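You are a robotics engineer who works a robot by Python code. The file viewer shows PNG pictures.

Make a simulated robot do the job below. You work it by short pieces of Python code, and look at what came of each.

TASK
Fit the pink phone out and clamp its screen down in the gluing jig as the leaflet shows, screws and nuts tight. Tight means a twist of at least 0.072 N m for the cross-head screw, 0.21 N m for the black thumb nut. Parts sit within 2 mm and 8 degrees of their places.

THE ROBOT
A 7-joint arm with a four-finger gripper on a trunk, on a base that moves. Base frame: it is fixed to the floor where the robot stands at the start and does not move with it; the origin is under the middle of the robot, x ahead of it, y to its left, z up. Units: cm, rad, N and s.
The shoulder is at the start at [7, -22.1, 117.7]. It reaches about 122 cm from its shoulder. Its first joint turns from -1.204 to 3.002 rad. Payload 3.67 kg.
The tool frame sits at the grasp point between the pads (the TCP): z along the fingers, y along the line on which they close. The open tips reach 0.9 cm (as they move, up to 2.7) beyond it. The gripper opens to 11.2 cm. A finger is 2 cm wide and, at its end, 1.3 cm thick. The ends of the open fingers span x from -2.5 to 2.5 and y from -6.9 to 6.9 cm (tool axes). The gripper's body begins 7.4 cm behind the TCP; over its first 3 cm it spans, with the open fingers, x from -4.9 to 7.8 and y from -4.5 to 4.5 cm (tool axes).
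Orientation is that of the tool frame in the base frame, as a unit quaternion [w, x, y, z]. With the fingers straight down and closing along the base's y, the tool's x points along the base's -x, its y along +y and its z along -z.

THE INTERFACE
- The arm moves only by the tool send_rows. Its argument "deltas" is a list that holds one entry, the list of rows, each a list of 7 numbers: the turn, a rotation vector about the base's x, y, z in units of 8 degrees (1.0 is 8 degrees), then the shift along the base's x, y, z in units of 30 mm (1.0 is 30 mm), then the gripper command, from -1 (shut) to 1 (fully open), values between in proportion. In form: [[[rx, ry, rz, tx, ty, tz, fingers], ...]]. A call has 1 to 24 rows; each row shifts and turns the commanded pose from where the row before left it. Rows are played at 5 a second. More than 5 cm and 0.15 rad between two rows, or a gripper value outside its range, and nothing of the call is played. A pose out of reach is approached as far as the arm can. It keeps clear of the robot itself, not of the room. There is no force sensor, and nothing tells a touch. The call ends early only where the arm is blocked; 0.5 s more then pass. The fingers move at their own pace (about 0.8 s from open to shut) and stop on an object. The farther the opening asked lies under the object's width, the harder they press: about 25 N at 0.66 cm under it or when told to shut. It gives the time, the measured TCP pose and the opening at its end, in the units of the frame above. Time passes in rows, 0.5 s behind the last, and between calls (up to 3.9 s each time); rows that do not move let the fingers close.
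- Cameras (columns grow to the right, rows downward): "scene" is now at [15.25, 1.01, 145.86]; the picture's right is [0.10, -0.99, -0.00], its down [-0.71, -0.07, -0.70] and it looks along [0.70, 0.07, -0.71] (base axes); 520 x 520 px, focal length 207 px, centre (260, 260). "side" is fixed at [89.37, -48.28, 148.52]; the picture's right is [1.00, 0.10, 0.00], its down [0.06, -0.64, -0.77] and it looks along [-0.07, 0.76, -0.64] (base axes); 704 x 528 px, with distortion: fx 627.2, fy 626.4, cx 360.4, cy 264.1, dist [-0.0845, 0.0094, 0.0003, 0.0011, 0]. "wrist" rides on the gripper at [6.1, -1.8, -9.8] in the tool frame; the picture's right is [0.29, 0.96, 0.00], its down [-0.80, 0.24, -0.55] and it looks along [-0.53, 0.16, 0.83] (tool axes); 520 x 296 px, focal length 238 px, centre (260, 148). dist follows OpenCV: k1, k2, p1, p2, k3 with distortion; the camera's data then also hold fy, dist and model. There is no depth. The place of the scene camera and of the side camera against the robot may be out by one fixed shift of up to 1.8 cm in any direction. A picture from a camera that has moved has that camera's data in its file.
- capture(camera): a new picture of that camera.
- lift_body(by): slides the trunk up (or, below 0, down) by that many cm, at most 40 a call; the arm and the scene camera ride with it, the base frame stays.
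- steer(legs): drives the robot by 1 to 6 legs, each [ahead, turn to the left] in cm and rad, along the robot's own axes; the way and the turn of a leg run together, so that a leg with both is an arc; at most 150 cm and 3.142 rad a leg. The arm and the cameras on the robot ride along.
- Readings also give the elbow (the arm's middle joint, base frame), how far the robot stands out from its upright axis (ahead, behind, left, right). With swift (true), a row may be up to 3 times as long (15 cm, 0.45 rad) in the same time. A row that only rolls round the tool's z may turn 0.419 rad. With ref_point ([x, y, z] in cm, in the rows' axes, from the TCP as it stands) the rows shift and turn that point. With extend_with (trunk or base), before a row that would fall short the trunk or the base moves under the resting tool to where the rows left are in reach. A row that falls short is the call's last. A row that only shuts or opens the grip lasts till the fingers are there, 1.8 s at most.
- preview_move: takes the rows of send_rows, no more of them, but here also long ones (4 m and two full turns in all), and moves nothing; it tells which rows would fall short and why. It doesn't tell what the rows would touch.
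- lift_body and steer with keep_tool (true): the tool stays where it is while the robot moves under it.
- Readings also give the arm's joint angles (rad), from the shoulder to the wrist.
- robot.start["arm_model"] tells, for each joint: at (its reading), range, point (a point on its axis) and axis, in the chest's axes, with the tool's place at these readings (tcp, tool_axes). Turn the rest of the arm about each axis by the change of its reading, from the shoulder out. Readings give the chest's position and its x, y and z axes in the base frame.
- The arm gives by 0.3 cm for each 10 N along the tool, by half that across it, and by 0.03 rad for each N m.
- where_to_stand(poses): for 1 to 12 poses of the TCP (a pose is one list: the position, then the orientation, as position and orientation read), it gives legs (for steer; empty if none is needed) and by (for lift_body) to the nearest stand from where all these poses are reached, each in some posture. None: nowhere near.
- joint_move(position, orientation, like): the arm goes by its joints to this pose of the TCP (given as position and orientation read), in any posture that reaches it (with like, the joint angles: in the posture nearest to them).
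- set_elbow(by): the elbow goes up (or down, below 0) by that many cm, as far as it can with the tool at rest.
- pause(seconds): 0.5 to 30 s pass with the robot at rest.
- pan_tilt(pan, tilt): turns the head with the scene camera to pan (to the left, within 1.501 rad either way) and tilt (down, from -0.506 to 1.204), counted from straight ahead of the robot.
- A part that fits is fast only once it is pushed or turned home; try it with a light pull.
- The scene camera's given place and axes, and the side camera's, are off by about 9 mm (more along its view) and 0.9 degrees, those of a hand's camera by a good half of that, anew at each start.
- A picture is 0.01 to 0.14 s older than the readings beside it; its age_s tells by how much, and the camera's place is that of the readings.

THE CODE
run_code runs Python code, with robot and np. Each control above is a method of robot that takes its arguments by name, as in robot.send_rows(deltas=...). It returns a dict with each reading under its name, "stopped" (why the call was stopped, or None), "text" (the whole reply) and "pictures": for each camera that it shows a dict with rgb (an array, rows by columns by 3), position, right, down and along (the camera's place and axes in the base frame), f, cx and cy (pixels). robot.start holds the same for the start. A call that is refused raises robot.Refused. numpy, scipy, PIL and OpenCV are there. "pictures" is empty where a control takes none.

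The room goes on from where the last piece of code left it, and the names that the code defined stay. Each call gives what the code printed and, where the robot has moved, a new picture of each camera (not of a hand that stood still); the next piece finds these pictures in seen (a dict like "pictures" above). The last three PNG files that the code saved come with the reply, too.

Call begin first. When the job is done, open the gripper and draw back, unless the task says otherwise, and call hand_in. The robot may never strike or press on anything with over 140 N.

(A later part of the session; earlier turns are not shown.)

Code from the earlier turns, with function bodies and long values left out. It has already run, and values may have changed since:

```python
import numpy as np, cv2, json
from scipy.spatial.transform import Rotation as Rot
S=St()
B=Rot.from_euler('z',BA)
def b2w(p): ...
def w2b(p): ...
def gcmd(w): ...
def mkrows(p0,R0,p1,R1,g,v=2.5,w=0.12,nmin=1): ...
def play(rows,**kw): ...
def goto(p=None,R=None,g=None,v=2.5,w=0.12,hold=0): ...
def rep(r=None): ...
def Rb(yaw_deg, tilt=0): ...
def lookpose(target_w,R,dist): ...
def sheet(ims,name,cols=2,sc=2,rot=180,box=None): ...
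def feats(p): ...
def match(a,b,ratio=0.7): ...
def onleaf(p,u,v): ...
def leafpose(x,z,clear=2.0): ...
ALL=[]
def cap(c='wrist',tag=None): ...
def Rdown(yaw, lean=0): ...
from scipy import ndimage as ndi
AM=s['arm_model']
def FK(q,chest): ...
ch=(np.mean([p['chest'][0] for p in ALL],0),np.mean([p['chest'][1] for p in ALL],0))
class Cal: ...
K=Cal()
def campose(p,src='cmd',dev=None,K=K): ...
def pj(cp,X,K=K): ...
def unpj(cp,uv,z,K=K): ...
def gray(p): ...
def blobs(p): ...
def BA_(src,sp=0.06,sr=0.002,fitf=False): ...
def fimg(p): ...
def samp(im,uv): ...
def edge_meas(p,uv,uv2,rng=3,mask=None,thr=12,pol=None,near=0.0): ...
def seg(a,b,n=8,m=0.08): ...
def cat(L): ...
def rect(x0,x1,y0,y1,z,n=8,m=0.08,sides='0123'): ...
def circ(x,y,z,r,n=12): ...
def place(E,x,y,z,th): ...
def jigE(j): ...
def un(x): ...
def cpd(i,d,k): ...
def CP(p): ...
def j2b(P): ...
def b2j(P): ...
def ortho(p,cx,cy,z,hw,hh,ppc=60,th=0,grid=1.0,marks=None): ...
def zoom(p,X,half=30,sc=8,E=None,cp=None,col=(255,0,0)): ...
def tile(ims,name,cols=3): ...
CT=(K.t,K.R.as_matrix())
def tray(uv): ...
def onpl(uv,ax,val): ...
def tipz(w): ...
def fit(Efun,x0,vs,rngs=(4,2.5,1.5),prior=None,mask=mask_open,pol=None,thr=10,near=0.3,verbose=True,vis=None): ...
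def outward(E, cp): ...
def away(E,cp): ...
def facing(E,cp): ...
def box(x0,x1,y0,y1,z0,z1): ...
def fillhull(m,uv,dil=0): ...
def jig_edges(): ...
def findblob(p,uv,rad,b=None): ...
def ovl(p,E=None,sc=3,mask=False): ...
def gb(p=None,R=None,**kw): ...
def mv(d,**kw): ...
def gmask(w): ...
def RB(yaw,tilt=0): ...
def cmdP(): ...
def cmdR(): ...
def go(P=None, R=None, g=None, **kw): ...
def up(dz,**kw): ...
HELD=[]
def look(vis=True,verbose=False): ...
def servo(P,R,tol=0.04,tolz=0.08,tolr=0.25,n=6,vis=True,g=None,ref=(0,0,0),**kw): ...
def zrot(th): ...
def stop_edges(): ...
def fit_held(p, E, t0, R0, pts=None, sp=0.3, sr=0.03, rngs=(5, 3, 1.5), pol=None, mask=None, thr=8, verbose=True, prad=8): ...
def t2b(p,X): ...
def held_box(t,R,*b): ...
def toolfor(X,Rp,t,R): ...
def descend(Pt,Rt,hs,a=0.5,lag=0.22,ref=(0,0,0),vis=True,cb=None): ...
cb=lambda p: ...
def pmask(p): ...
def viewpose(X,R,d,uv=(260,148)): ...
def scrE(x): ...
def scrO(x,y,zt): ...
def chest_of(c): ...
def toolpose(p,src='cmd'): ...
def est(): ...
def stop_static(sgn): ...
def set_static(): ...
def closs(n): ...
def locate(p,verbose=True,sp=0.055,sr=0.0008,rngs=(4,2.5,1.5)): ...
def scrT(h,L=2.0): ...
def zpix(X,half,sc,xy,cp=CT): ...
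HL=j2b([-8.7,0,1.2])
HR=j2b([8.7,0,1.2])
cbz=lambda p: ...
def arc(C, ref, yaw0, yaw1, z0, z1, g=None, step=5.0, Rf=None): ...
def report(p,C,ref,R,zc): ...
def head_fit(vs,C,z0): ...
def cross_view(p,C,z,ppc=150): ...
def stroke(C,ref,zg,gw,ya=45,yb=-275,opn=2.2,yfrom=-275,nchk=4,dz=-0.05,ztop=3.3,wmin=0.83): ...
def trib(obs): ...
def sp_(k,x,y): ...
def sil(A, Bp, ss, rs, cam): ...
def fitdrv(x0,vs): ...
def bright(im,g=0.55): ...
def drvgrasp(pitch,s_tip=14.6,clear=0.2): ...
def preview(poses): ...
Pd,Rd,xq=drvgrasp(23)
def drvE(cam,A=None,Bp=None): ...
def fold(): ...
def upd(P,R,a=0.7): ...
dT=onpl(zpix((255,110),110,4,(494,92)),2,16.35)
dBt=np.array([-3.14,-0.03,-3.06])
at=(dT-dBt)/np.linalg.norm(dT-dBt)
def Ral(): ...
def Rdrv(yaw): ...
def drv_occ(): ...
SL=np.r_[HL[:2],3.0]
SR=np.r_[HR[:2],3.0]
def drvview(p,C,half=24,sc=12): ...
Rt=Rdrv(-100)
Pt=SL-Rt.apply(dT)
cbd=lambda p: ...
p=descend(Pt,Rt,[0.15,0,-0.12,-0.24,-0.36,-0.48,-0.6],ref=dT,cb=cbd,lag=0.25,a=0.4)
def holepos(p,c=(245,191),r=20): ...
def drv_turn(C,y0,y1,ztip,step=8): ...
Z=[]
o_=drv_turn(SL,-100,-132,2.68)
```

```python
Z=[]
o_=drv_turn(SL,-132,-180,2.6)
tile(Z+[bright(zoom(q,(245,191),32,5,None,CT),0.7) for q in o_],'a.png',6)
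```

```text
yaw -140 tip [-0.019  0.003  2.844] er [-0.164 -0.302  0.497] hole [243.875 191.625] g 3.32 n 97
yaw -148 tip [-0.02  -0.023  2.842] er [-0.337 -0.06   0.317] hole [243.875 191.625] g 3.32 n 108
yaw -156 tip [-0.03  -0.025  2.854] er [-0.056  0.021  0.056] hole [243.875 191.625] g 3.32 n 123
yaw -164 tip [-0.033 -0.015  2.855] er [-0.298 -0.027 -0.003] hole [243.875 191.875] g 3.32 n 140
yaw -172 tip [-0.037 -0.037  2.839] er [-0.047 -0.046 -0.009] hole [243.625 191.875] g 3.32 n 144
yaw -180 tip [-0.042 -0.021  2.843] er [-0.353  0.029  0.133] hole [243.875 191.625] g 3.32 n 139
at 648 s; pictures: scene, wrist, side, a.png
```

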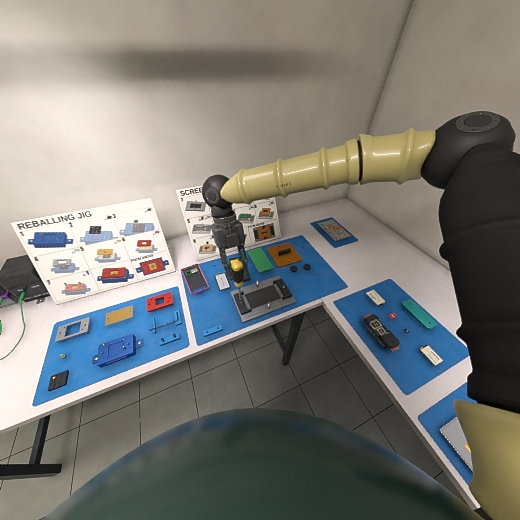

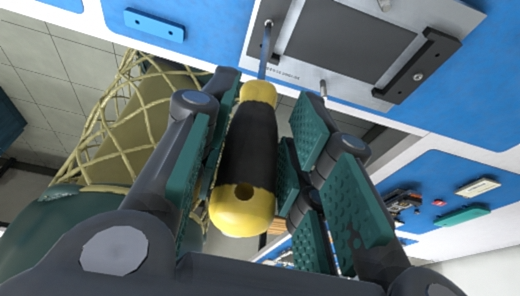

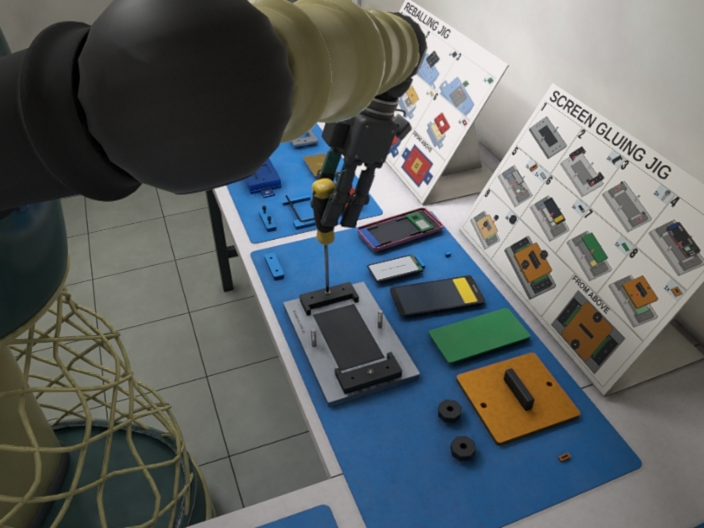

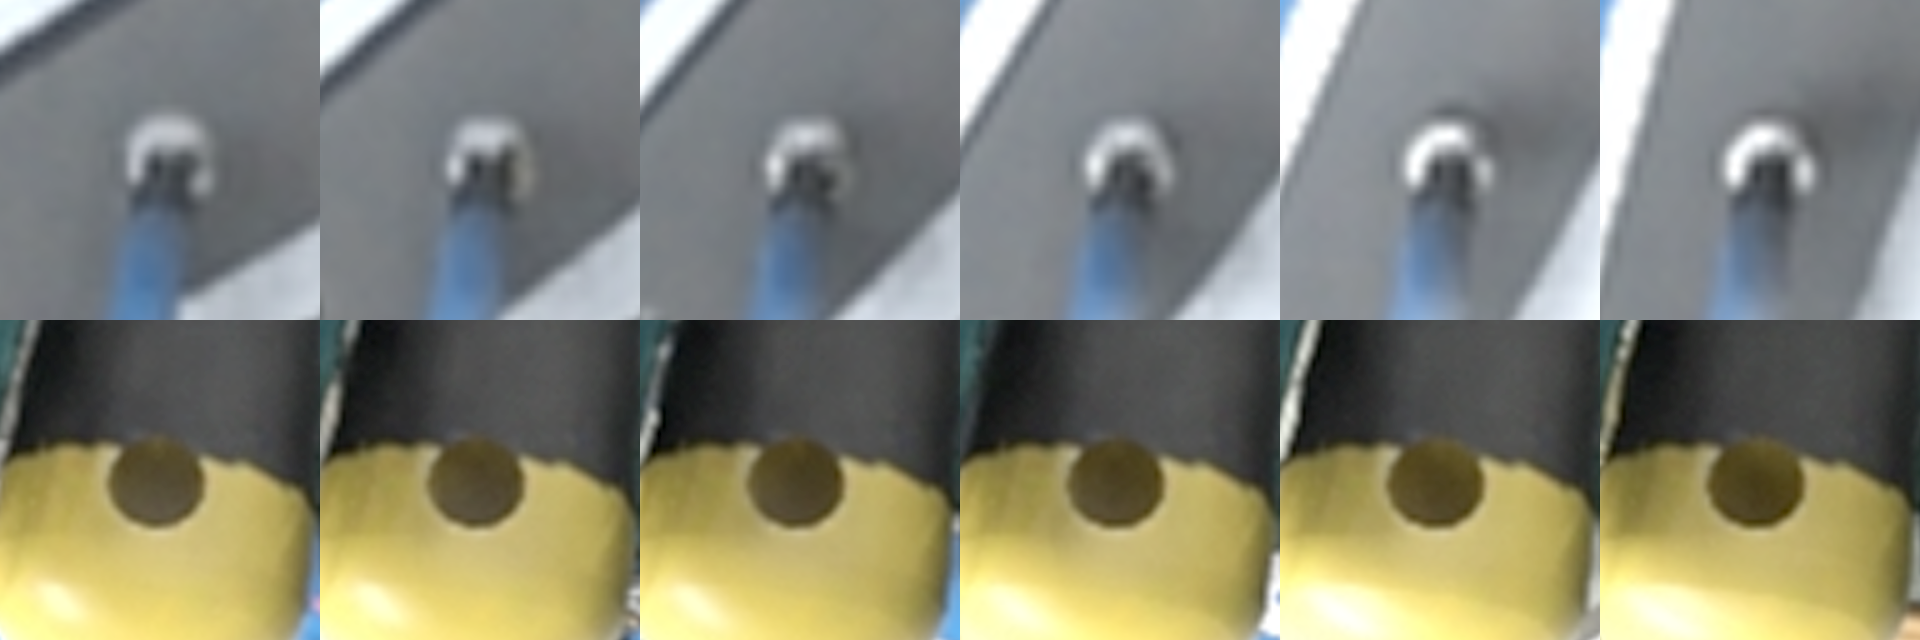

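```python
Z=[]
o_=drv_turn(SL,-180,-220,2.55)
print(S.last['joint angles'],S.last["joints allow a turn about the tool's z of"])
tile(Z+[bright(zoom(q,(245,191),32,5,None,CT),0.7) for q in o_],'a.png',5)
```

```text
yaw -188 tip [-0.065  0.018  2.889] er [-0.245 -0.027 -0.02 ] hole [243.875 191.625] g 3.32 n 137
yaw -196 tip [-0.084  0.018  2.893] er [-0.356  0.299  0.266] hole [243.625 191.875] g 3.32 n 124
yaw -204 tip [-0.088 -0.009  2.879] er [-0.364  0.048  0.089] hole [243.625 191.875] g 3.32 n 95
yaw -212 tip [-0.098  0.026  2.902] er [-0.044  0.38   0.152] hole [243.625 191.875] g 3.32 n 79
yaw -220 tip [-0.083  0.04   2.89 ] er [0.078 0.279 0.253] hole [243.625 191.875] g 3.32 n 67
[1.958, 0.302, 1.166, 1.843, 2.239, 1.234, 1.471] [1.92, -4.712]
at 653 s; pictures: scene, wrist, side, a.png
```

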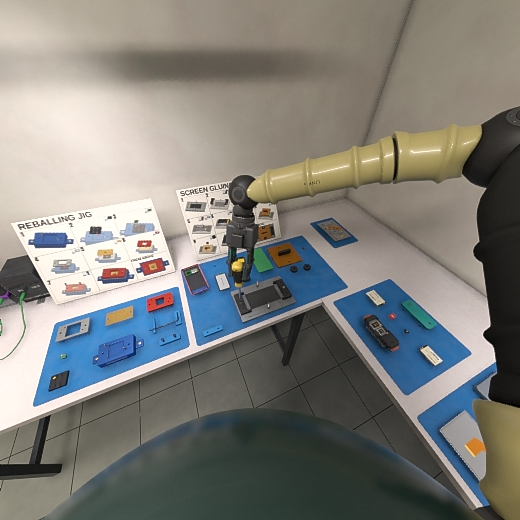

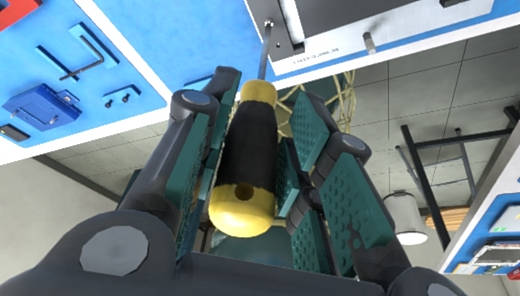

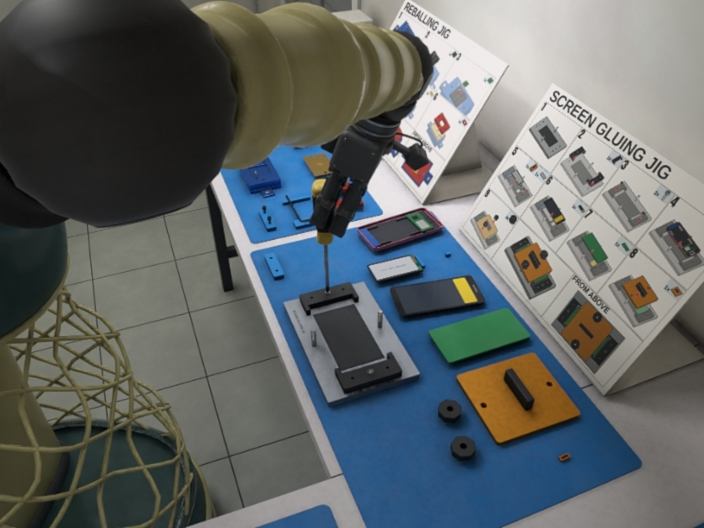

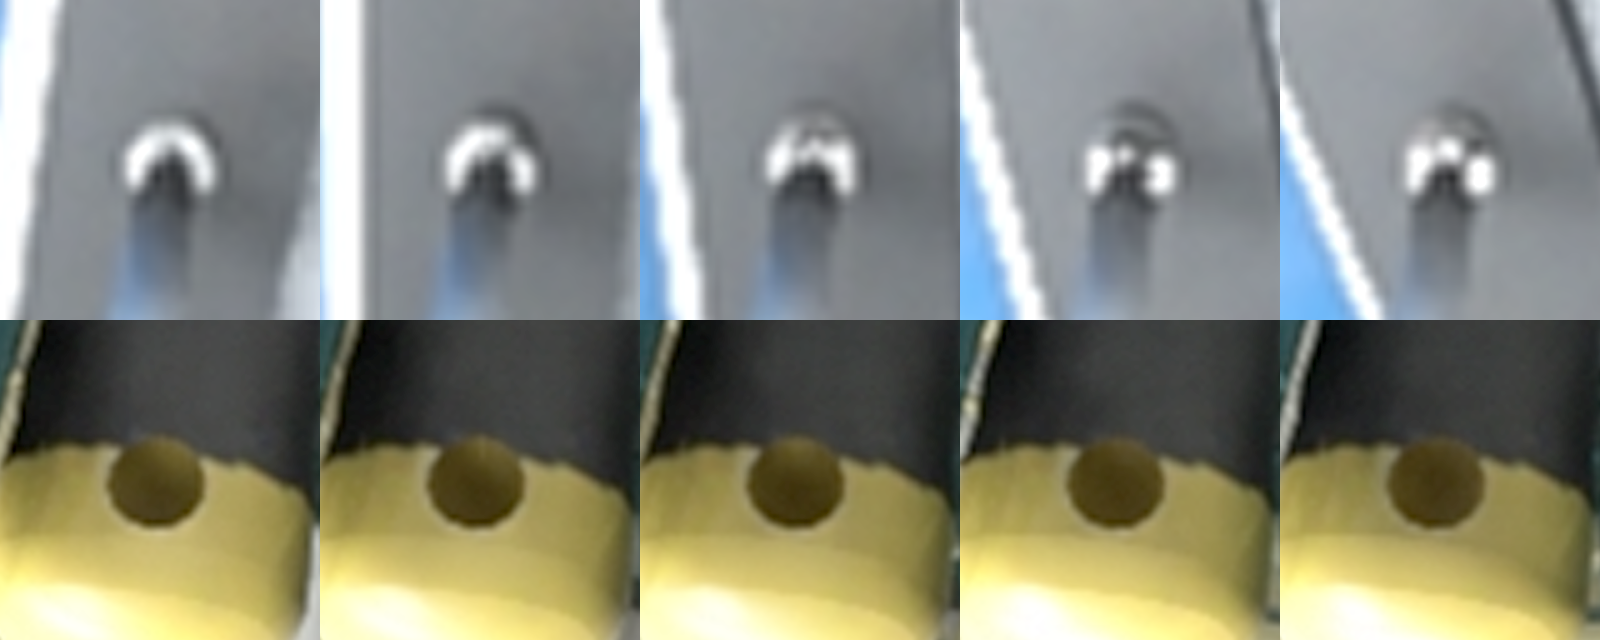

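```python
up(0.6,v=0.3); up(2.4,v=0.8)
def cross_survey(C,yaws,y0,h=3.0):
    vs=[]; zt=3.0+h-Rdrv(0).apply(dT)[2]
    for y in yaws:
        if y!=y0: arc(C,dT,y0,y,zt,zt,step=5,Rf=Rdrv)
        y0=y; vs.append(look()); 
    return vs
vs=cross_survey(SL,[-220,-200,-180,-160,-140,-120,-100,-80],-220)
tile([ortho(p,*HL[:2],2.85,0.7,0.7,200,0,grid=0) for p in vs],'a.png',4)
```

```text
at 663 s; pictures: scene, wrist, side, a.png
```

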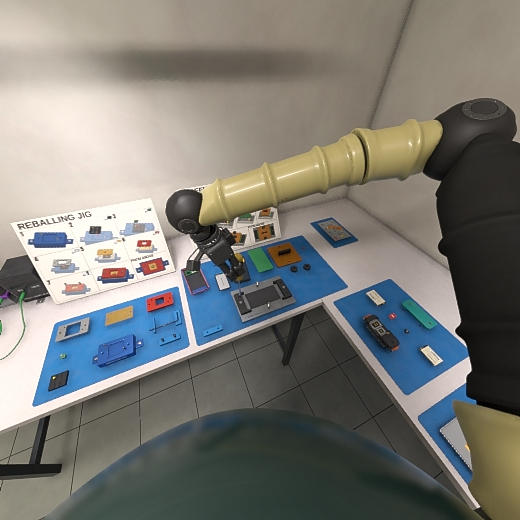

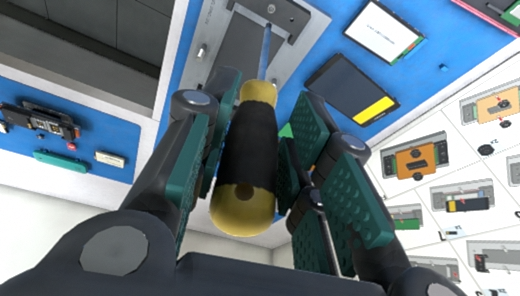

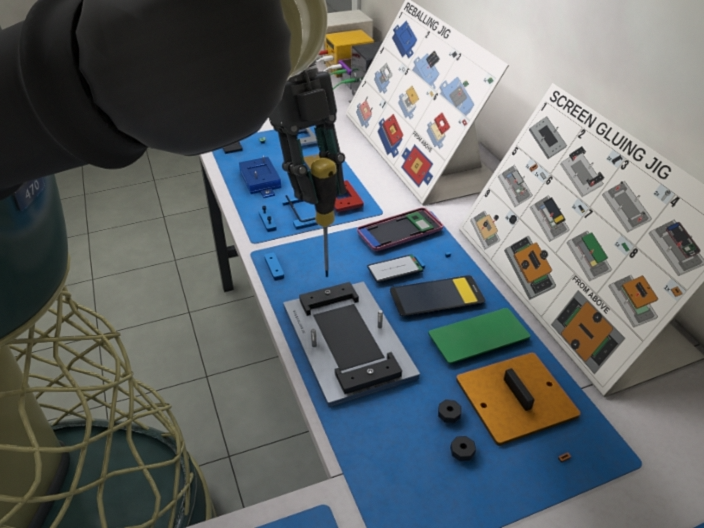

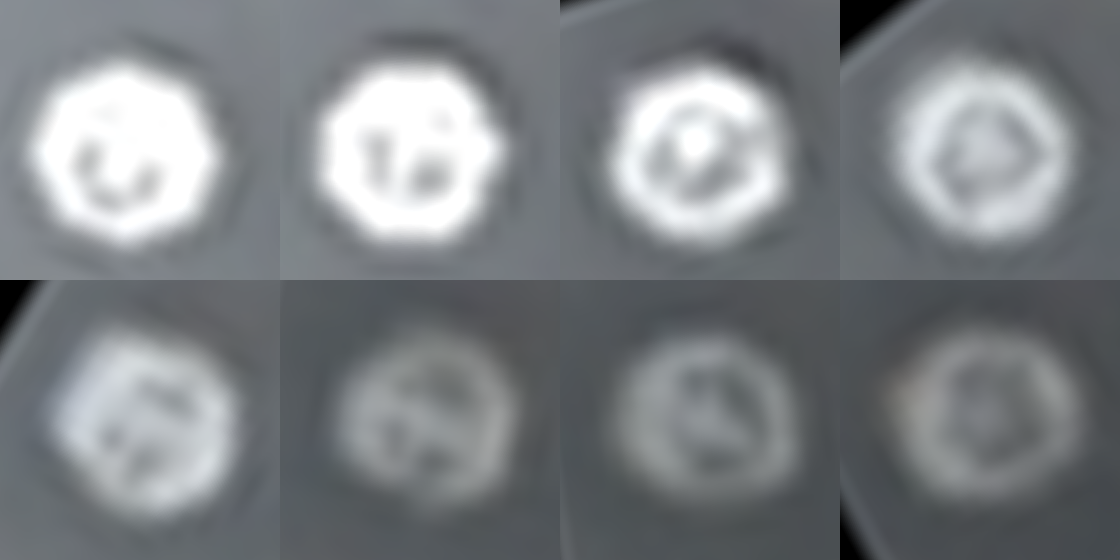

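```python
def gripper_pts(w,held=()):
    P=[box(-2.6,2.6,-w/2-2,w/2+2,-3,2.7),box(-4.9,7.8,-4.6,4.6,-12,-7),box(-6,6,-6,6,-28,-16)]+list(held)
    return np.vstack(P)
def find_view(C,camdir,Rnear,pts,zmin=6.0,n=6000,seed=0,maxang=60):
    rs=np.random.RandomState(seed); best=[]; m=cv2.erode(pmask(dict(look0,socc=[])),np.ones((25,25),np.uint8))
    camdir=np.array(camdir,float)/np.linalg.norm(camdir)
    for i in range(n):
        uv=(rs.uniform(25,495),rs.uniform(20,200))
        if not m[int(uv[1]),int(uv[0])]: continue
        d=tray(uv); nd=np.linalg.norm(d); R0=Rot.align_vectors([-camdir],[d/nd])[0]; R=Rot.from_rotvec(camdir*rs.uniform(-np.pi,np.pi))*R0
        ang=np.degrees((R*Rnear.inv()).magnitude())
        if ang>maxang: continue
        low=R.apply(pts-K.t)[:,2].min(); dist=(zmin-low-C[2])/camdir[2]
        best.append((dist/nd,dist,uv,ang,C+camdir*dist-R.apply(K.t),R))
    best.sort(key=lambda b:b[0]); return best[0]
look0=vs[-1]; pts=gripper_pts(3.3,drv_occ())
for cd in [(-.33,0.05,.94),(-.2,0.1,.97)]:
  for ma in (50,70):
    b=find_view(SL,cd,Rdrv(-90),pts,zmin=5.6,maxang=ma); print(np.round(b[0],1),np.round(b[1],1),np.round(b[2]),b[3],b[4],'z axis',b[5].apply([0,0,1]),'tip',b[4]+b[5].apply(dT))
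```

```text
13.6 19.9 [490.  38.] 46.84255302281435 [-5.611 -1.597 16.917] z axis [ 0.447 -0.667 -0.597] tip [ -1.713 -13.602   5.848]
11.7 16.1 [485. 143.] 68.4227589083286 [-4.309 -0.822 12.848] z axis [ 0.556 -0.718 -0.419] tip [  1.742 -14.865   5.918]
13.7 20.0 [493.  48.] 49.735853063611536 [-4.111 -1.521 16.575] z axis [ 0.315 -0.728 -0.609] tip [ -2.587 -14.36    5.866]
11.8 16.5 [489. 187.] 67.94952176012586 [-5.873 -4.486 12.559] z axis [ 0.071 -0.896 -0.438] tip [ -8.443 -19.688   5.915]
at 663 s; pictures: none, as the robot has not moved
```

```python
b=find_view(SL,(-.3,0.08,.95),Rdrv(-90),pts,zmin=5.6,maxang=55); Rv=b[5]; cd=np.array([-.3,0.08,.95]); cd/=np.linalg.norm(cd)
Pv=b[4]-cd*2.0; print(b[2],Pv,Pv+Rv.apply(dT),(Pv+Rv.apply(gripper_pts(3.3)))[:,2].min())
r=preview([(cmdP()+[0,0,5],cmdR()),(Pv+[0,0,6],Rv),(Pv,Rv),(Pv+SR-SL,Rv)])
def crossviews(C,n=4):
    P=Pv+C-SL; go(P+[0,0,6],Rv,w=0.09); vs=[]
    for d in [(0,0,0),(1.2,0.5,0),(-1.2,0.5,0),(0,1.5,-.3)][:n]:
        go(P+d,Rv,v=1.5,hold=1); vs.append(look())
    return vs
up(5); cvL=crossviews(SL); cvR=crossviews(SR)
tile([ortho(p,*HL[:2],2.85,0.7,0.7,260,0,grid=0) for p in cvL]+[ortho(p,*HR[:2],2.85,0.7,0.7,260,0,grid=0) for p in cvR],'a.png',4)
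```

```text
(489.5357038878363, 38.36806593464505) [-4.386 -1.153 14.68 ] [ -0.582 -13.498   3.957] 9.521271147980837
every row is in reach
at 676 s; pictures: scene, wrist, side, a.png
```

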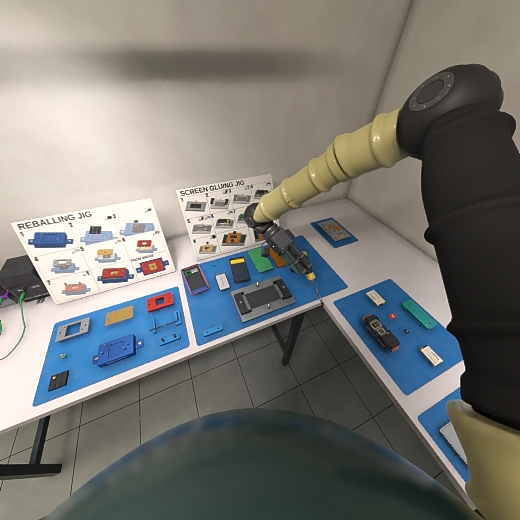

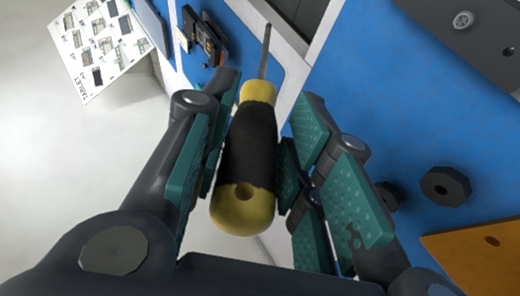

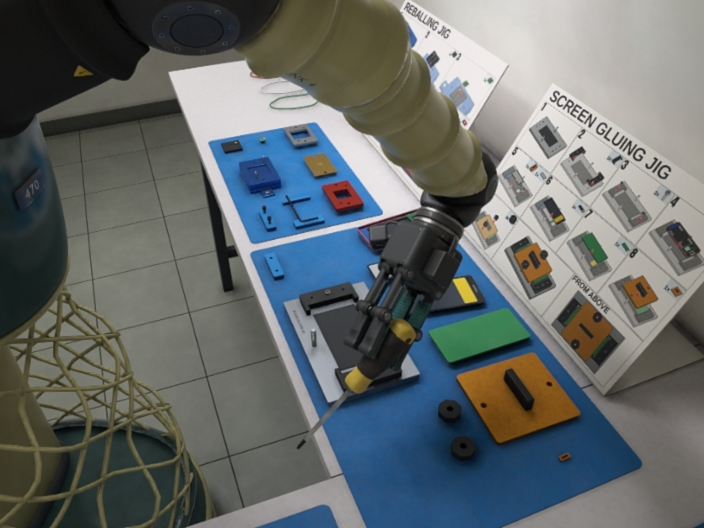

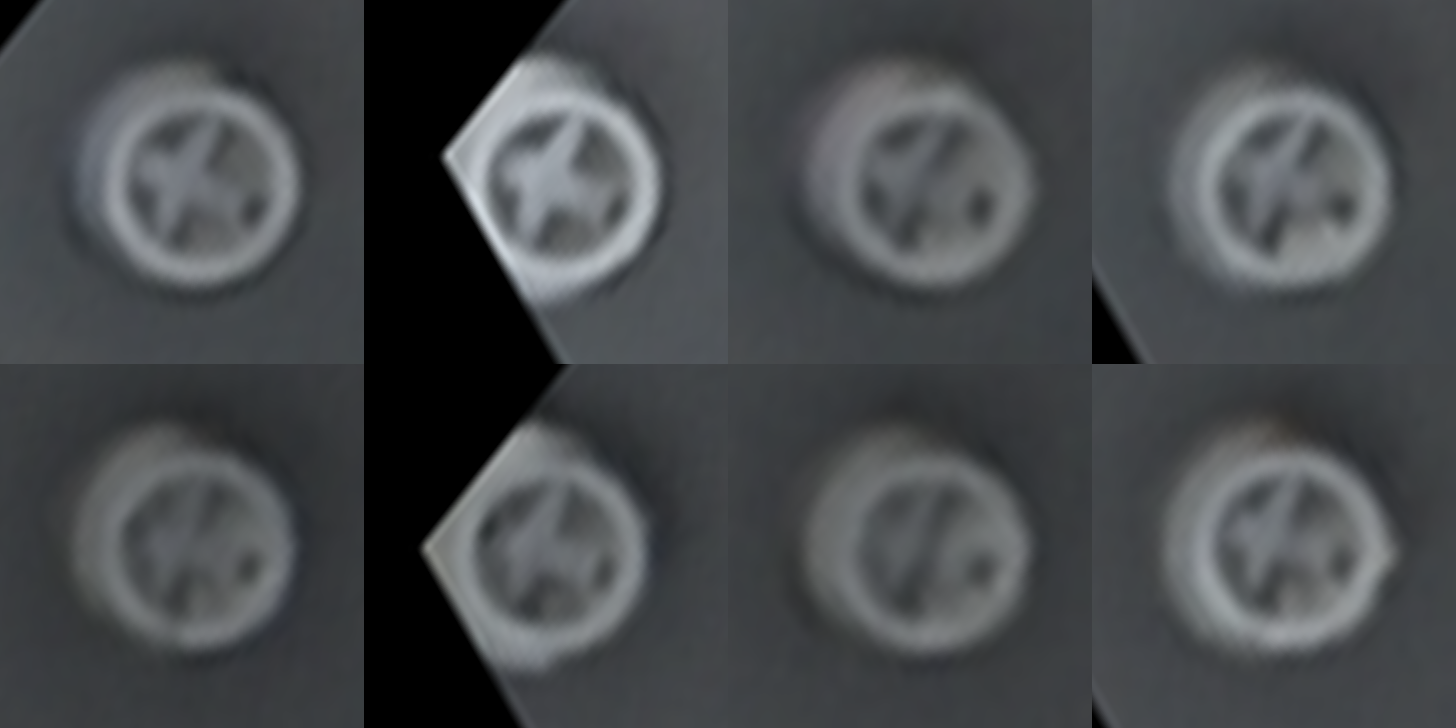

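```python
def drv_insert(C,yaw,hs_=(0.15,0,-0.15,-0.3,-0.45,-0.6)):
    Rt=Rdrv(yaw); Pt=C-Rt.apply(dT)
    up(6); go(Pt+[0,0,7],Rt,w=0.09); go(Pt+[0,0,1.5],Rt,v=1.5)
    p=servo(Pt+[0,0,0.45],Rt,ref=dT,tol=0.06,tolz=0.08,tolr=0.35,v=0.6,n=7)
    p=descend(Pt,Rt,hs_,ref=dT,cb=cbd,lag=0.3,a=0.3); print('tip',t2b(p,dT)-[C[0],C[1],0]); return p
Z=[]
p=drv_insert(SL,-112)
o_=drv_turn(SL,-112,-160,2.35,step=6)
up(0.7,v=0.3); up(3,v=0.8); up(3); cvL2=crossviews(SL)
tile(Z,'a.png',6); tile([ortho(p,*HL[:2],2.85,0.7,0.7,260,0,grid=0) for p in cvL+cvL2],'b.png',4)
```

```text
servo 4 OK P [-10.791   1.983  20.09 ] e [ 0.042 -0.032 -0.039] er [-0.029  0.088 -0.019] n 75 grip 3.32
h 0.15 e [-0.018  0.04   0.011] er [-0.046  0.062  0.021] n 76 g 3.32
h 0.00 e [0.022 0.011 0.007] er [-0.056  0.091  0.088] n 76 g 3.32
h -0.15 e [ 0.017 -0.055  0.118] er [-0.088 -0.177  0.042] n 74 g 3.32
h -0.30 e [ 0.083 -0.089  0.261] er [-0.101 -0.168 -0.026] n 74 g 3.32
h -0.45 e [ 0.093 -0.093  0.409] er [-0.271 -0.514 -0.205] n 74 g 3.32
lag
tip [ 0.093 -0.093  2.959]
yaw -118 tip [ 0.063 -0.096  2.923] er [-0.527 -0.521 -0.442] hole [243.625 192.125] g 3.32 n 79
yaw -124 tip [ 0.04  -0.073  2.883] er [-0.43  -0.497  0.092] hole [243.625 192.125] g 3.32 n 82
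yaw -130 tip [ 0.04  -0.131  2.819] er [-0.511 -0.253  0.02 ] hole [243.625 191.875] g 3.32 n 82
yaw -136 tip [ 0.026 -0.089  2.855] er [-0.532 -0.304  0.299] hole [243.625 192.125] g 3.32 n 92
yaw -142 tip [ 0.017 -0.086  2.838] er [-0.499 -0.374  0.361] hole [243.625 191.875] g 3.32 n 100
yaw -148 tip [ 0.018 -0.122  2.797] er [-0.408 -0.249  0.242] hole [243.625 191.875] g 3.32 n 110
yaw -154 tip [-0.002 -0.107  2.82 ] er [-0.343 -0.142  0.43 ] hole [243.625 191.875] g 3.32 n 117
yaw -160 tip [-0.013 -0.106  2.815] er [-0.619  0.1    0.311] hole [243.625 192.125] g 3.32 n 132
at 705 s; pictures: scene, wrist, side, a.png, b.png
```

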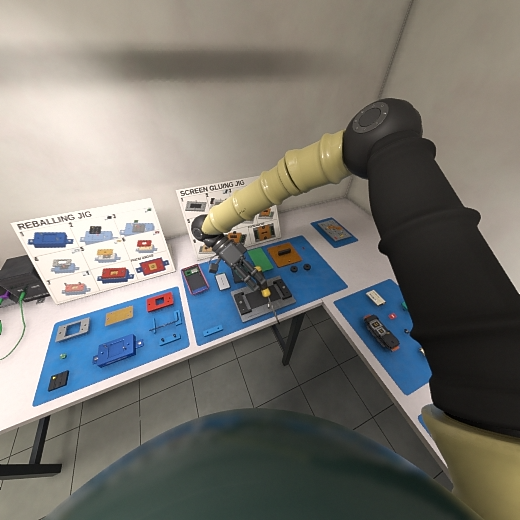

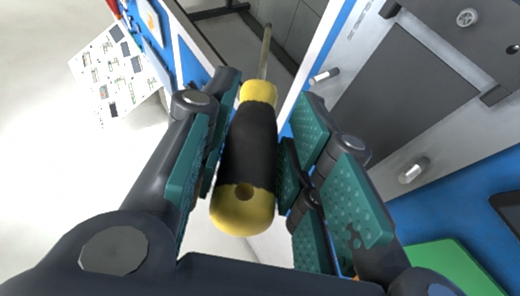

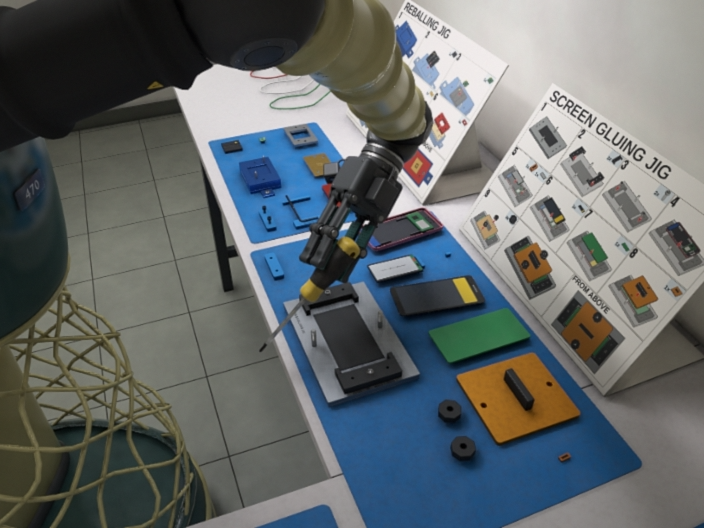

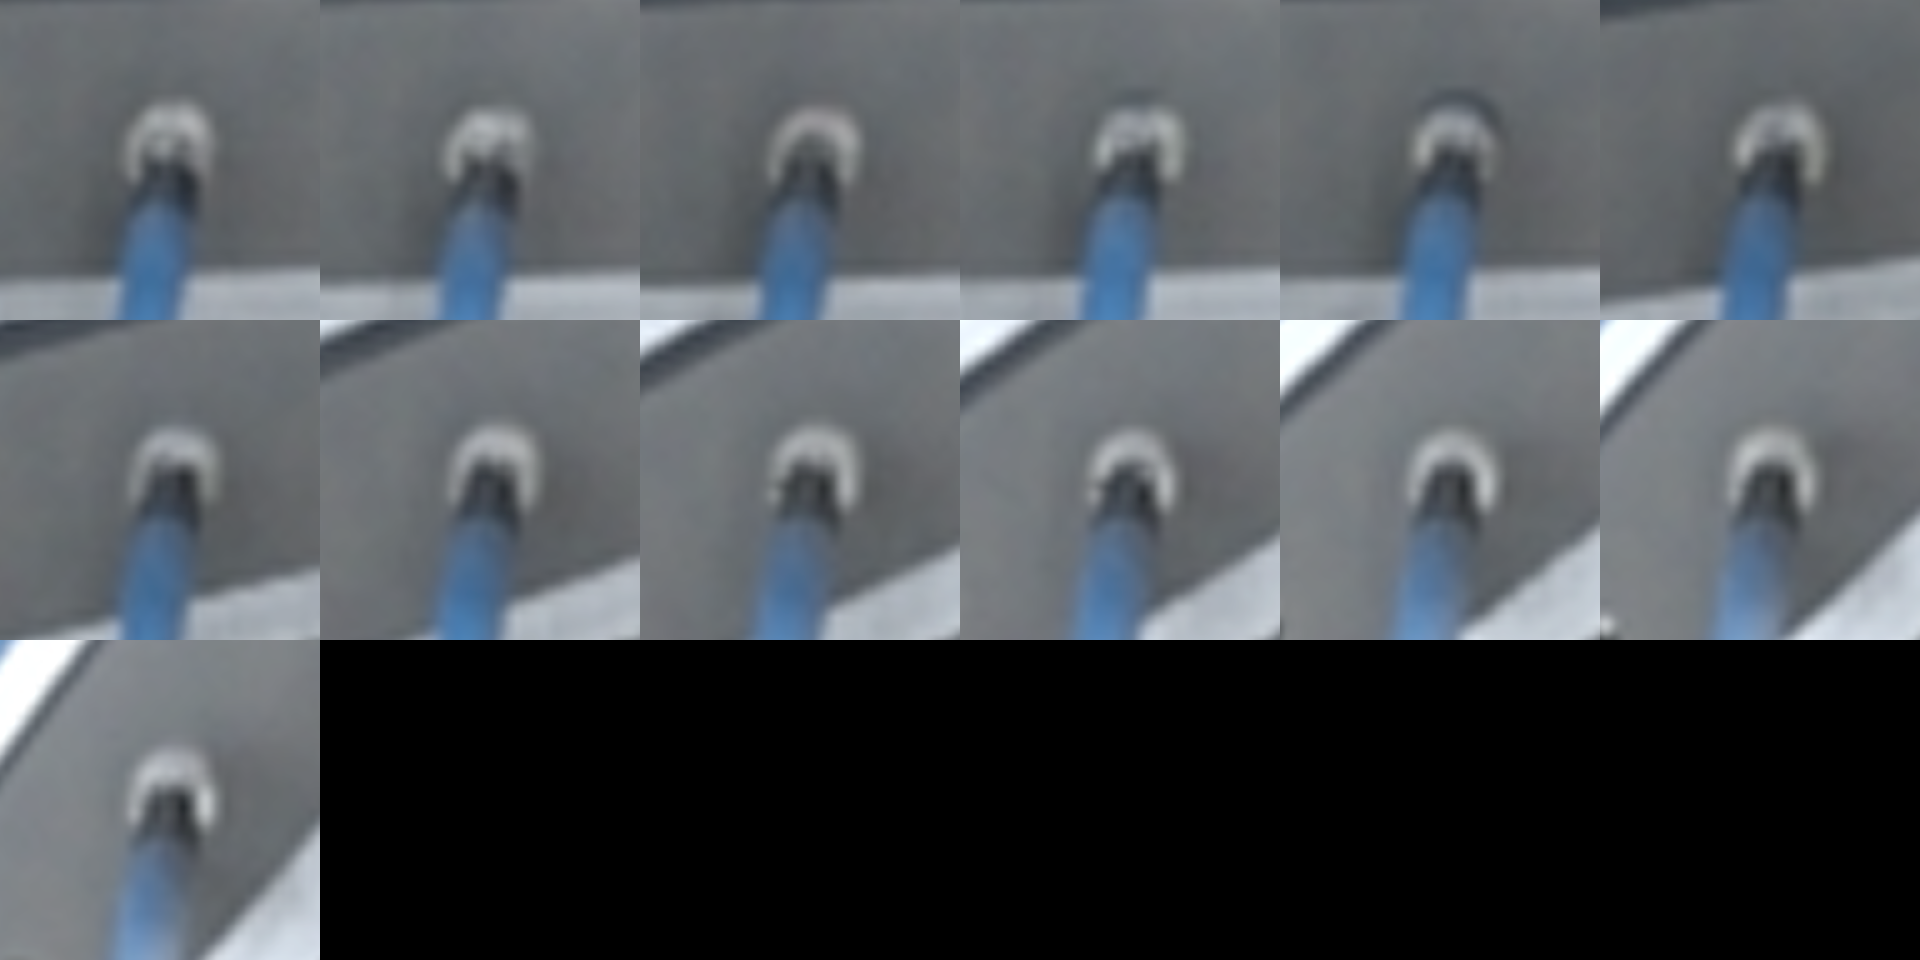

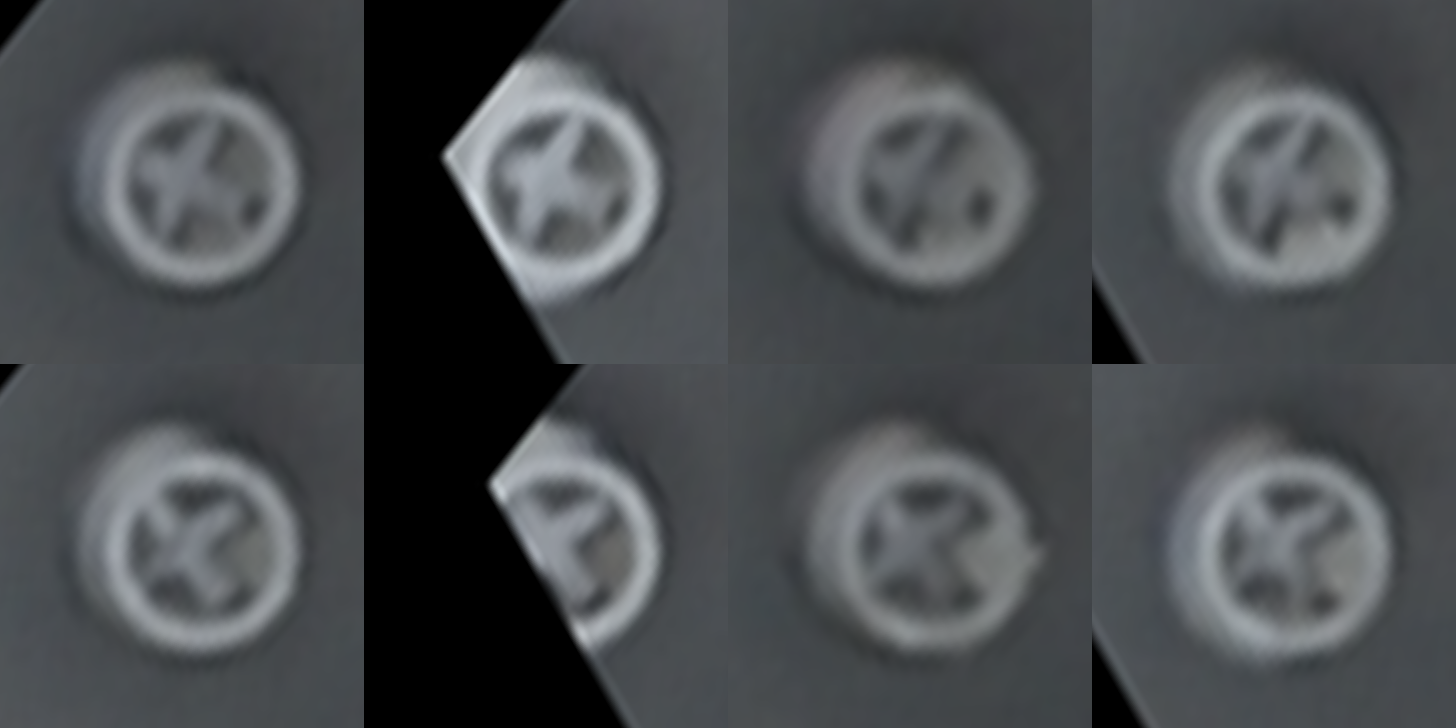

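```python
def jaxes(q):
    R=Rot.identity(); ax=[]
    for i in range(7):
        a=np.array(AM['axis'][i]); a=a/np.linalg.norm(a); ax.append(R.apply(a)); R=R*Rot.from_rotvec(a*(q[i]-AM['at'][i]))
    return B.inv().apply(np.array(ax)@ch[1])
def lag7(p):
    e=(p['R']*(B.inv()*p['cR']).inv()).as_rotvec(); A=jaxes(p['q'])[4:].T
    return np.degrees(np.linalg.solve(A,e))
for p in ALL:
    if 'P' in p and abs(p['grip']-3.32)<0.05:
        a=p['R'].apply(at); t=t2b(p,dT)
        if a[2]<-0.99:
            x=p['R'].apply([1,0,0]); print(p['id'],'yaw %.0f tipz %.2f'%((np.degrees(np.arctan2(x[1],x[0]))+90)%360-360,t[2]),lag7(p))
```

```text
347 yaw -90 tipz 4.94 [-0.247 -0.142  0.013]
348 yaw -90 tipz 4.96 [-0.125  0.289 -0.049]
349 yaw -90 tipz 4.95 [-0.121  0.288 -0.046]
350 yaw -90 tipz 5.01 [ 0.28  -0.394 -0.136]
351 yaw -90 tipz 5.02 [-0.067  0.327 -0.02 ]
352 yaw -90 tipz 5.11 [-0.118  0.176 -0.057]
353 yaw -100 tipz 3.32 [ 0.166 -0.133  0.25 ]
354 yaw -100 tipz 3.38 [ 0.069 -0.142  0.183]
355 yaw -100 tipz 3.22 [ 0.067 -0.162  0.187]
356 yaw -100 tipz 3.09 [ 0.02  -0.162  0.197]
357 yaw -100 tipz 3.03 [ 0.062 -0.154  0.188]
358 yaw -100 tipz 2.99 [ 0.123 -0.085  0.188]
359 yaw -100 tipz 2.99 [ 0.086 -0.121  0.195]
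360 yaw -108 tipz 2.93 [ 0.01   0.165 -0.201]
361 yaw -116 tipz 2.91 [-0.026 -0.039 -0.115]
362 yaw -124 tipz 2.91 [ 0.058  0.068 -0.262]
363 yaw -132 tipz 2.88 [0.123 0.173 0.15 ]
364 yaw -140 tipz 2.84 [-0.156  0.395 -0.43 ]
365 yaw -148 tipz 2.84 [ 0.152  0.275 -0.346]
366 yaw -156 tipz 2.85 [ 0.04   0.024 -0.069]
367 yaw -164 tipz 2.86 [ 0.228  0.194 -0.031]
368 yaw -172 tipz 2.84 [0.014 0.061 0.02 ]
369 yaw -180 tipz 2.84 [ 0.266  0.233 -0.165]
370 yaw -188 tipz 2.89 [0.178 0.169 0.012]
371 yaw -196 tipz 2.89 [ 0.425  0.106 -0.397]
372 yaw -204 tipz 2.88 [ 0.297  0.237 -0.12 ]
373 yaw -212 tipz 2.90 [ 0.294 -0.171 -0.33 ]
374 yaw -220 tipz 2.89 [ 0.14  -0.15  -0.374]
375 yaw -220 tipz 5.60 [-0.074  0.073  0.139]
376 yaw -200 tipz 6.13 [ 0.071 -0.118 -0.007]
377 yaw -180 tipz 5.95 [-0.134  0.077 -0.015]
378 yaw -160 tipz 5.97 [-0.091  0.302  0.008]
379 yaw -140 tipz 6.01 [-0.057  0.082  0.105]
380 yaw -120 tipz 5.97 [-0.027 -0.194  0.01 ]
381 yaw -100 tipz 6.09 [-0.052  0.039  0.016]
382 yaw -80 tipz 6.17 [-0.078 -0.085 -0.113]
391 yaw -112 tipz 3.43 [ 0.058 -0.043 -0.082]
392 yaw -112 tipz 3.34 [ 0.063 -0.043 -0.064]
393 yaw -112 tipz 3.48 [ 0.062 -0.062 -0.057]
394 yaw -112 tipz 3.49 [ 0.064 -0.063 -0.058]
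395 yaw -112 tipz 3.41 [ 0.089 -0.051 -0.043]
396 yaw -112 tipz 3.16 [ 0.072 -0.025 -0.075]
397 yaw -112 tipz 3.01 [ 0.075 -0.049 -0.146]
398 yaw -112 tipz 2.97 [-0.059  0.189 -0.019]
399 yaw -112 tipz 2.96 [-0.018  0.197  0.021]
400 yaw -112 tipz 2.96 [-0.038  0.592  0.185]
401 yaw -118 tipz 2.92 [0.227 0.769 0.233]
402 yaw -124 tipz 2.88 [-0.059  0.651 -0.094]
403 yaw -130 tipz 2.82 [ 0.18   0.537 -0.18 ]
404 yaw -136 tipz 2.86 [ 0.027  0.591 -0.35 ]
405 yaw -142 tipz 2.84 [-0.067  0.627 -0.323]
406 yaw -148 tipz 2.80 [-0.008  0.481 -0.231]
407 yaw -154 tipz 2.82 [-0.05   0.384 -0.396]
408 yaw -160 tipz 2.81 [ 0.368  0.462 -0.542]
at 705 s; pictures: none, as the robot has not moved
```

```python
def drv_turn(C,y0,y1,ztip,step=8,quiet=False):
    out=[]; n=int(round(abs(y1-y0)/step)); ys=np.linspace(y0,y1,n+1); zt=ztip-Rdrv(0).apply(dT)[2]
    for a,b in zip(ys[:-1],ys[1:]):
        arc(C,dT,a,b,zt,zt,step=2.7,Rf=Rdrv); p=look(); t=t2b(p,dT)
        if not quiet: print('yaw %.0f'%b,'tip',t-[C[0],C[1],0],'lag',lag7(p),'hole',holepos(p),'g',p['grip']); cbd(p)
        out.append(p)
    return out
def baseline(C,y0,y1,step=3):
    Rt=Rdrv(y0); Pt=C-Rt.apply(dT); go(Pt+[0,0,0.9],Rt,v=1.5)
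    servo(Pt+[0,0,0.9],Rt,ref=dT,tol=0.08,tolz=0.1,tolr=0.3,n=4)
    o=drv_turn(C,y0,y1,3.9,step,True); l=np.array([lag7(p)[2] for p in o]); print('free',l,'mean %.2f'%l.mean())
    e=np.mean([t2b(p,dT)-[C[0],C[1],3.9] for p in o],0); print('mean tip err',e); S.off+=e; fold()
    zt=3.9-Rdrv(0).apply(dT)[2]; arc(C,dT,y1,y0,zt,zt,step=4,Rf=Rdrv); return l.mean()
def press_in(C,yaw,z=2.45):
    Rt=Rdrv(yaw); Pt=np.r_[C[:2],0]-Rt.apply(dT)
    for h in (3.3,3.0,2.7,z): go(Pt+[0,0,h],Rt,v=0.2)
    p=look(); print('in',t2b(p,dT)-[C[0],C[1],0],lag7(p)); return p
Rt=Rdrv(-148); Pt=SL-Rt.apply(dT); up(6); go(Pt+[0,0,7],Rt,w=0.09)
b0=baseline(SL,-148,-178)
Z=[]; press_in(SL,-148); o_=drv_turn(SL,-148,-178,2.45,step=3)
print('loaded',np.mean([lag7(p)[2] for p in o_[4:]])-b0)
tile(Z,'a.png',5)
```

```text
servo 2 OK P [-9.972  2.918 20.587] e [ 0.035 -0.013  0.011] er [-0.151  0.222  0.281] n 116 grip 3.32
free [-0.302 -0.142 -0.178 -0.219 -0.452 -0.312 -0.321 -0.093 -0.292 -0.023] mean -0.23
mean tip err [ 0.141  0.019 -0.034]
in [-0.021 -0.05   2.822] [ 0.121  0.261 -0.256]
yaw -151 tip [-0.03  -0.048  2.818] lag [ 0.366  0.443 -0.419] hole [243.875 191.625] g 3.32
yaw -154 tip [-0.036 -0.018  2.821] lag [ 0.411  0.258 -0.451] hole [243.875 191.625] g 3.32
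yaw -157 tip [-0.039 -0.     2.821] lag [ 0.021  0.395 -0.907] hole [243.875 191.625] g 3.32
yaw -160 tip [-0.053  0.01   2.854] lag [-0.047  0.371 -0.49 ] hole [243.875 191.625] g 3.32
yaw -163 tip [-0.049 -0.001  2.84 ] lag [ 0.063  0.181 -0.679] hole [243.875 191.625] g 3.32
yaw -166 tip [-0.049  0.008  2.845] lag [-0.033  0.272 -0.854] hole [243.875 191.625] g 3.32
yaw -169 tip [-0.05  -0.032  2.816] lag [-0.059  0.229 -0.719] hole [243.875 191.625] g 3.32
yaw -172 tip [-0.053 -0.016  2.829] lag [-0.171  0.4   -0.722] hole [243.875 191.625] g 3.32
yaw -175 tip [-0.052 -0.005  2.815] lag [-0.276  0.205 -0.493] hole [243.875 191.625] g 3.32
yaw -178 tip [-0.052 -0.011  2.832] lag [-0.025  0.165 -0.682] hole [243.875 191.625] g 3.32
loaded -0.458289013200803
at 733 s; pictures: scene, wrist, side, a.png
```

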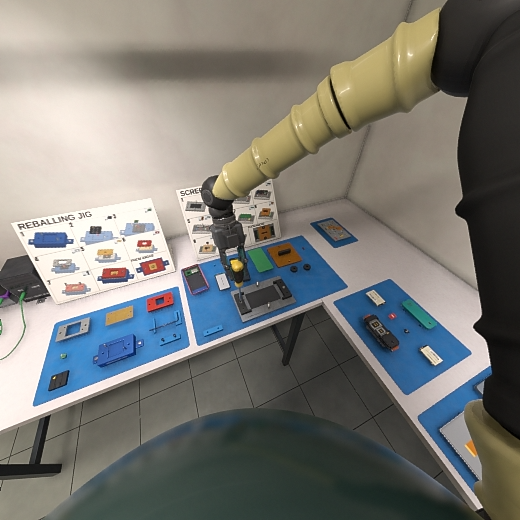

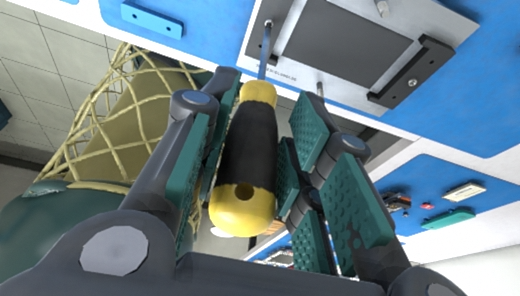

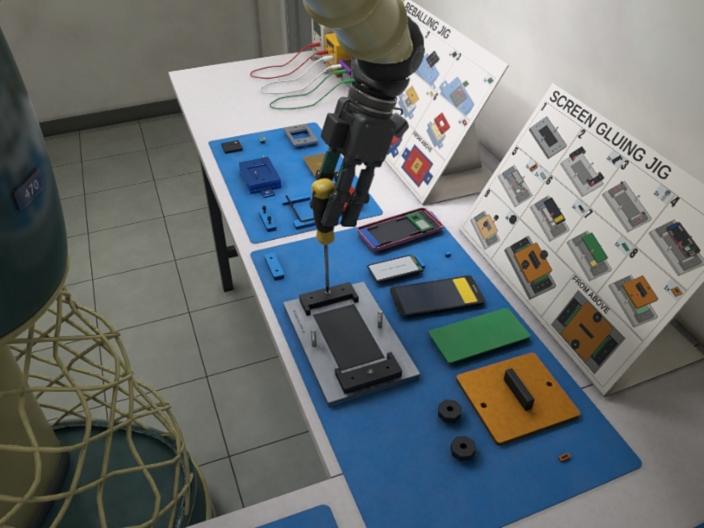

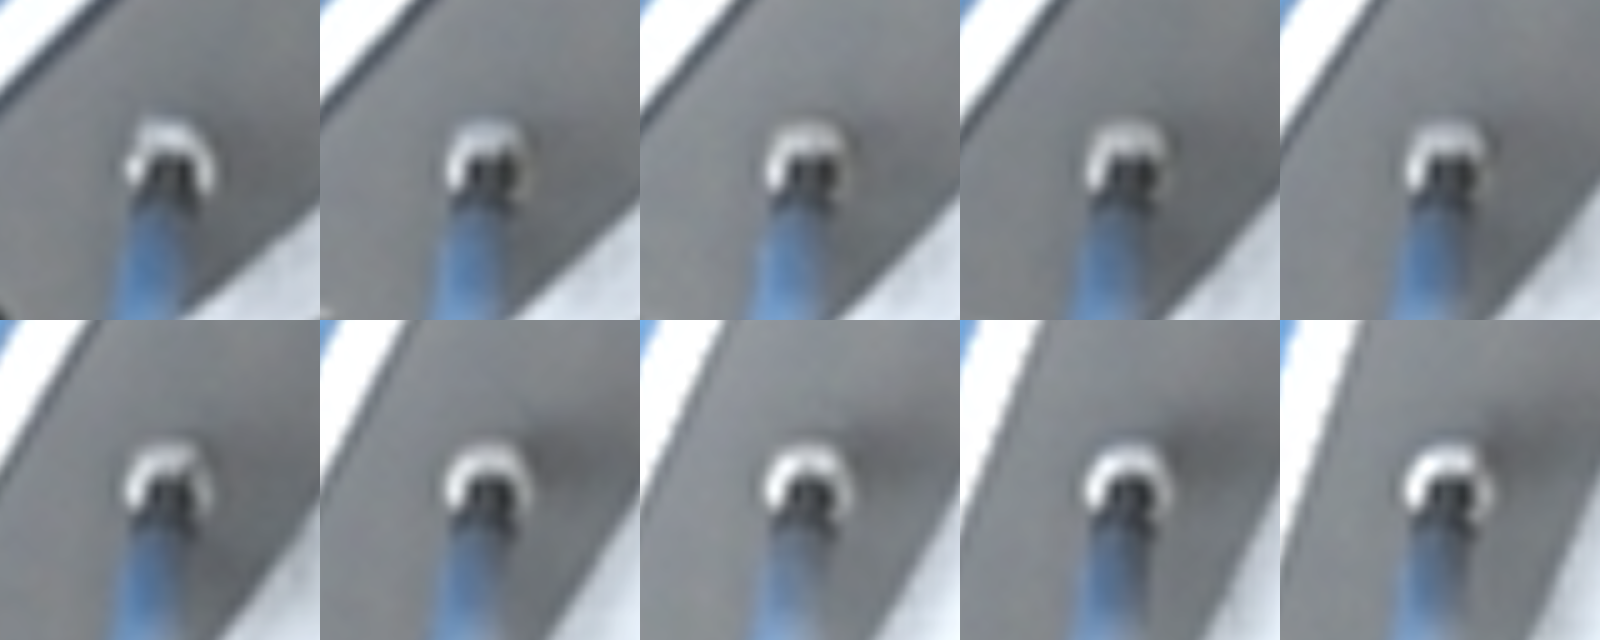

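```python
up(0.7,v=0.3); up(0.8,v=0.4)
zt=3.9-Rdrv(0).apply(dT)[2]; arc(SL,dT,-178,-148,zt,zt,step=4,Rf=Rdrv)
o=drv_turn(SL,-148,-178,3.9,3,True); l=np.array([lag7(p)[2] for p in o]); print('free after',l,l.mean())
up(6); cvL3=crossviews(SL)
print(head_fit(cvL3,HL,3.0))
tile([ortho(p,*HL[:2],2.85,0.7,0.7,260,0,grid=0) for p in cvL3],'b.png',4)
```

```text
free after [-0.446 -0.553 -0.176 -0.12  -0.099 -0.338 -0.101 -0.357 -0.079 -0.306] -0.2574981584436478
fit [0.018 0.004 2.978 0.381] n [11, 12, 11, 12] med px 0.07
[0.018 0.004 2.978 0.381]
at 752 s; pictures: scene, wrist, side, b.png
```

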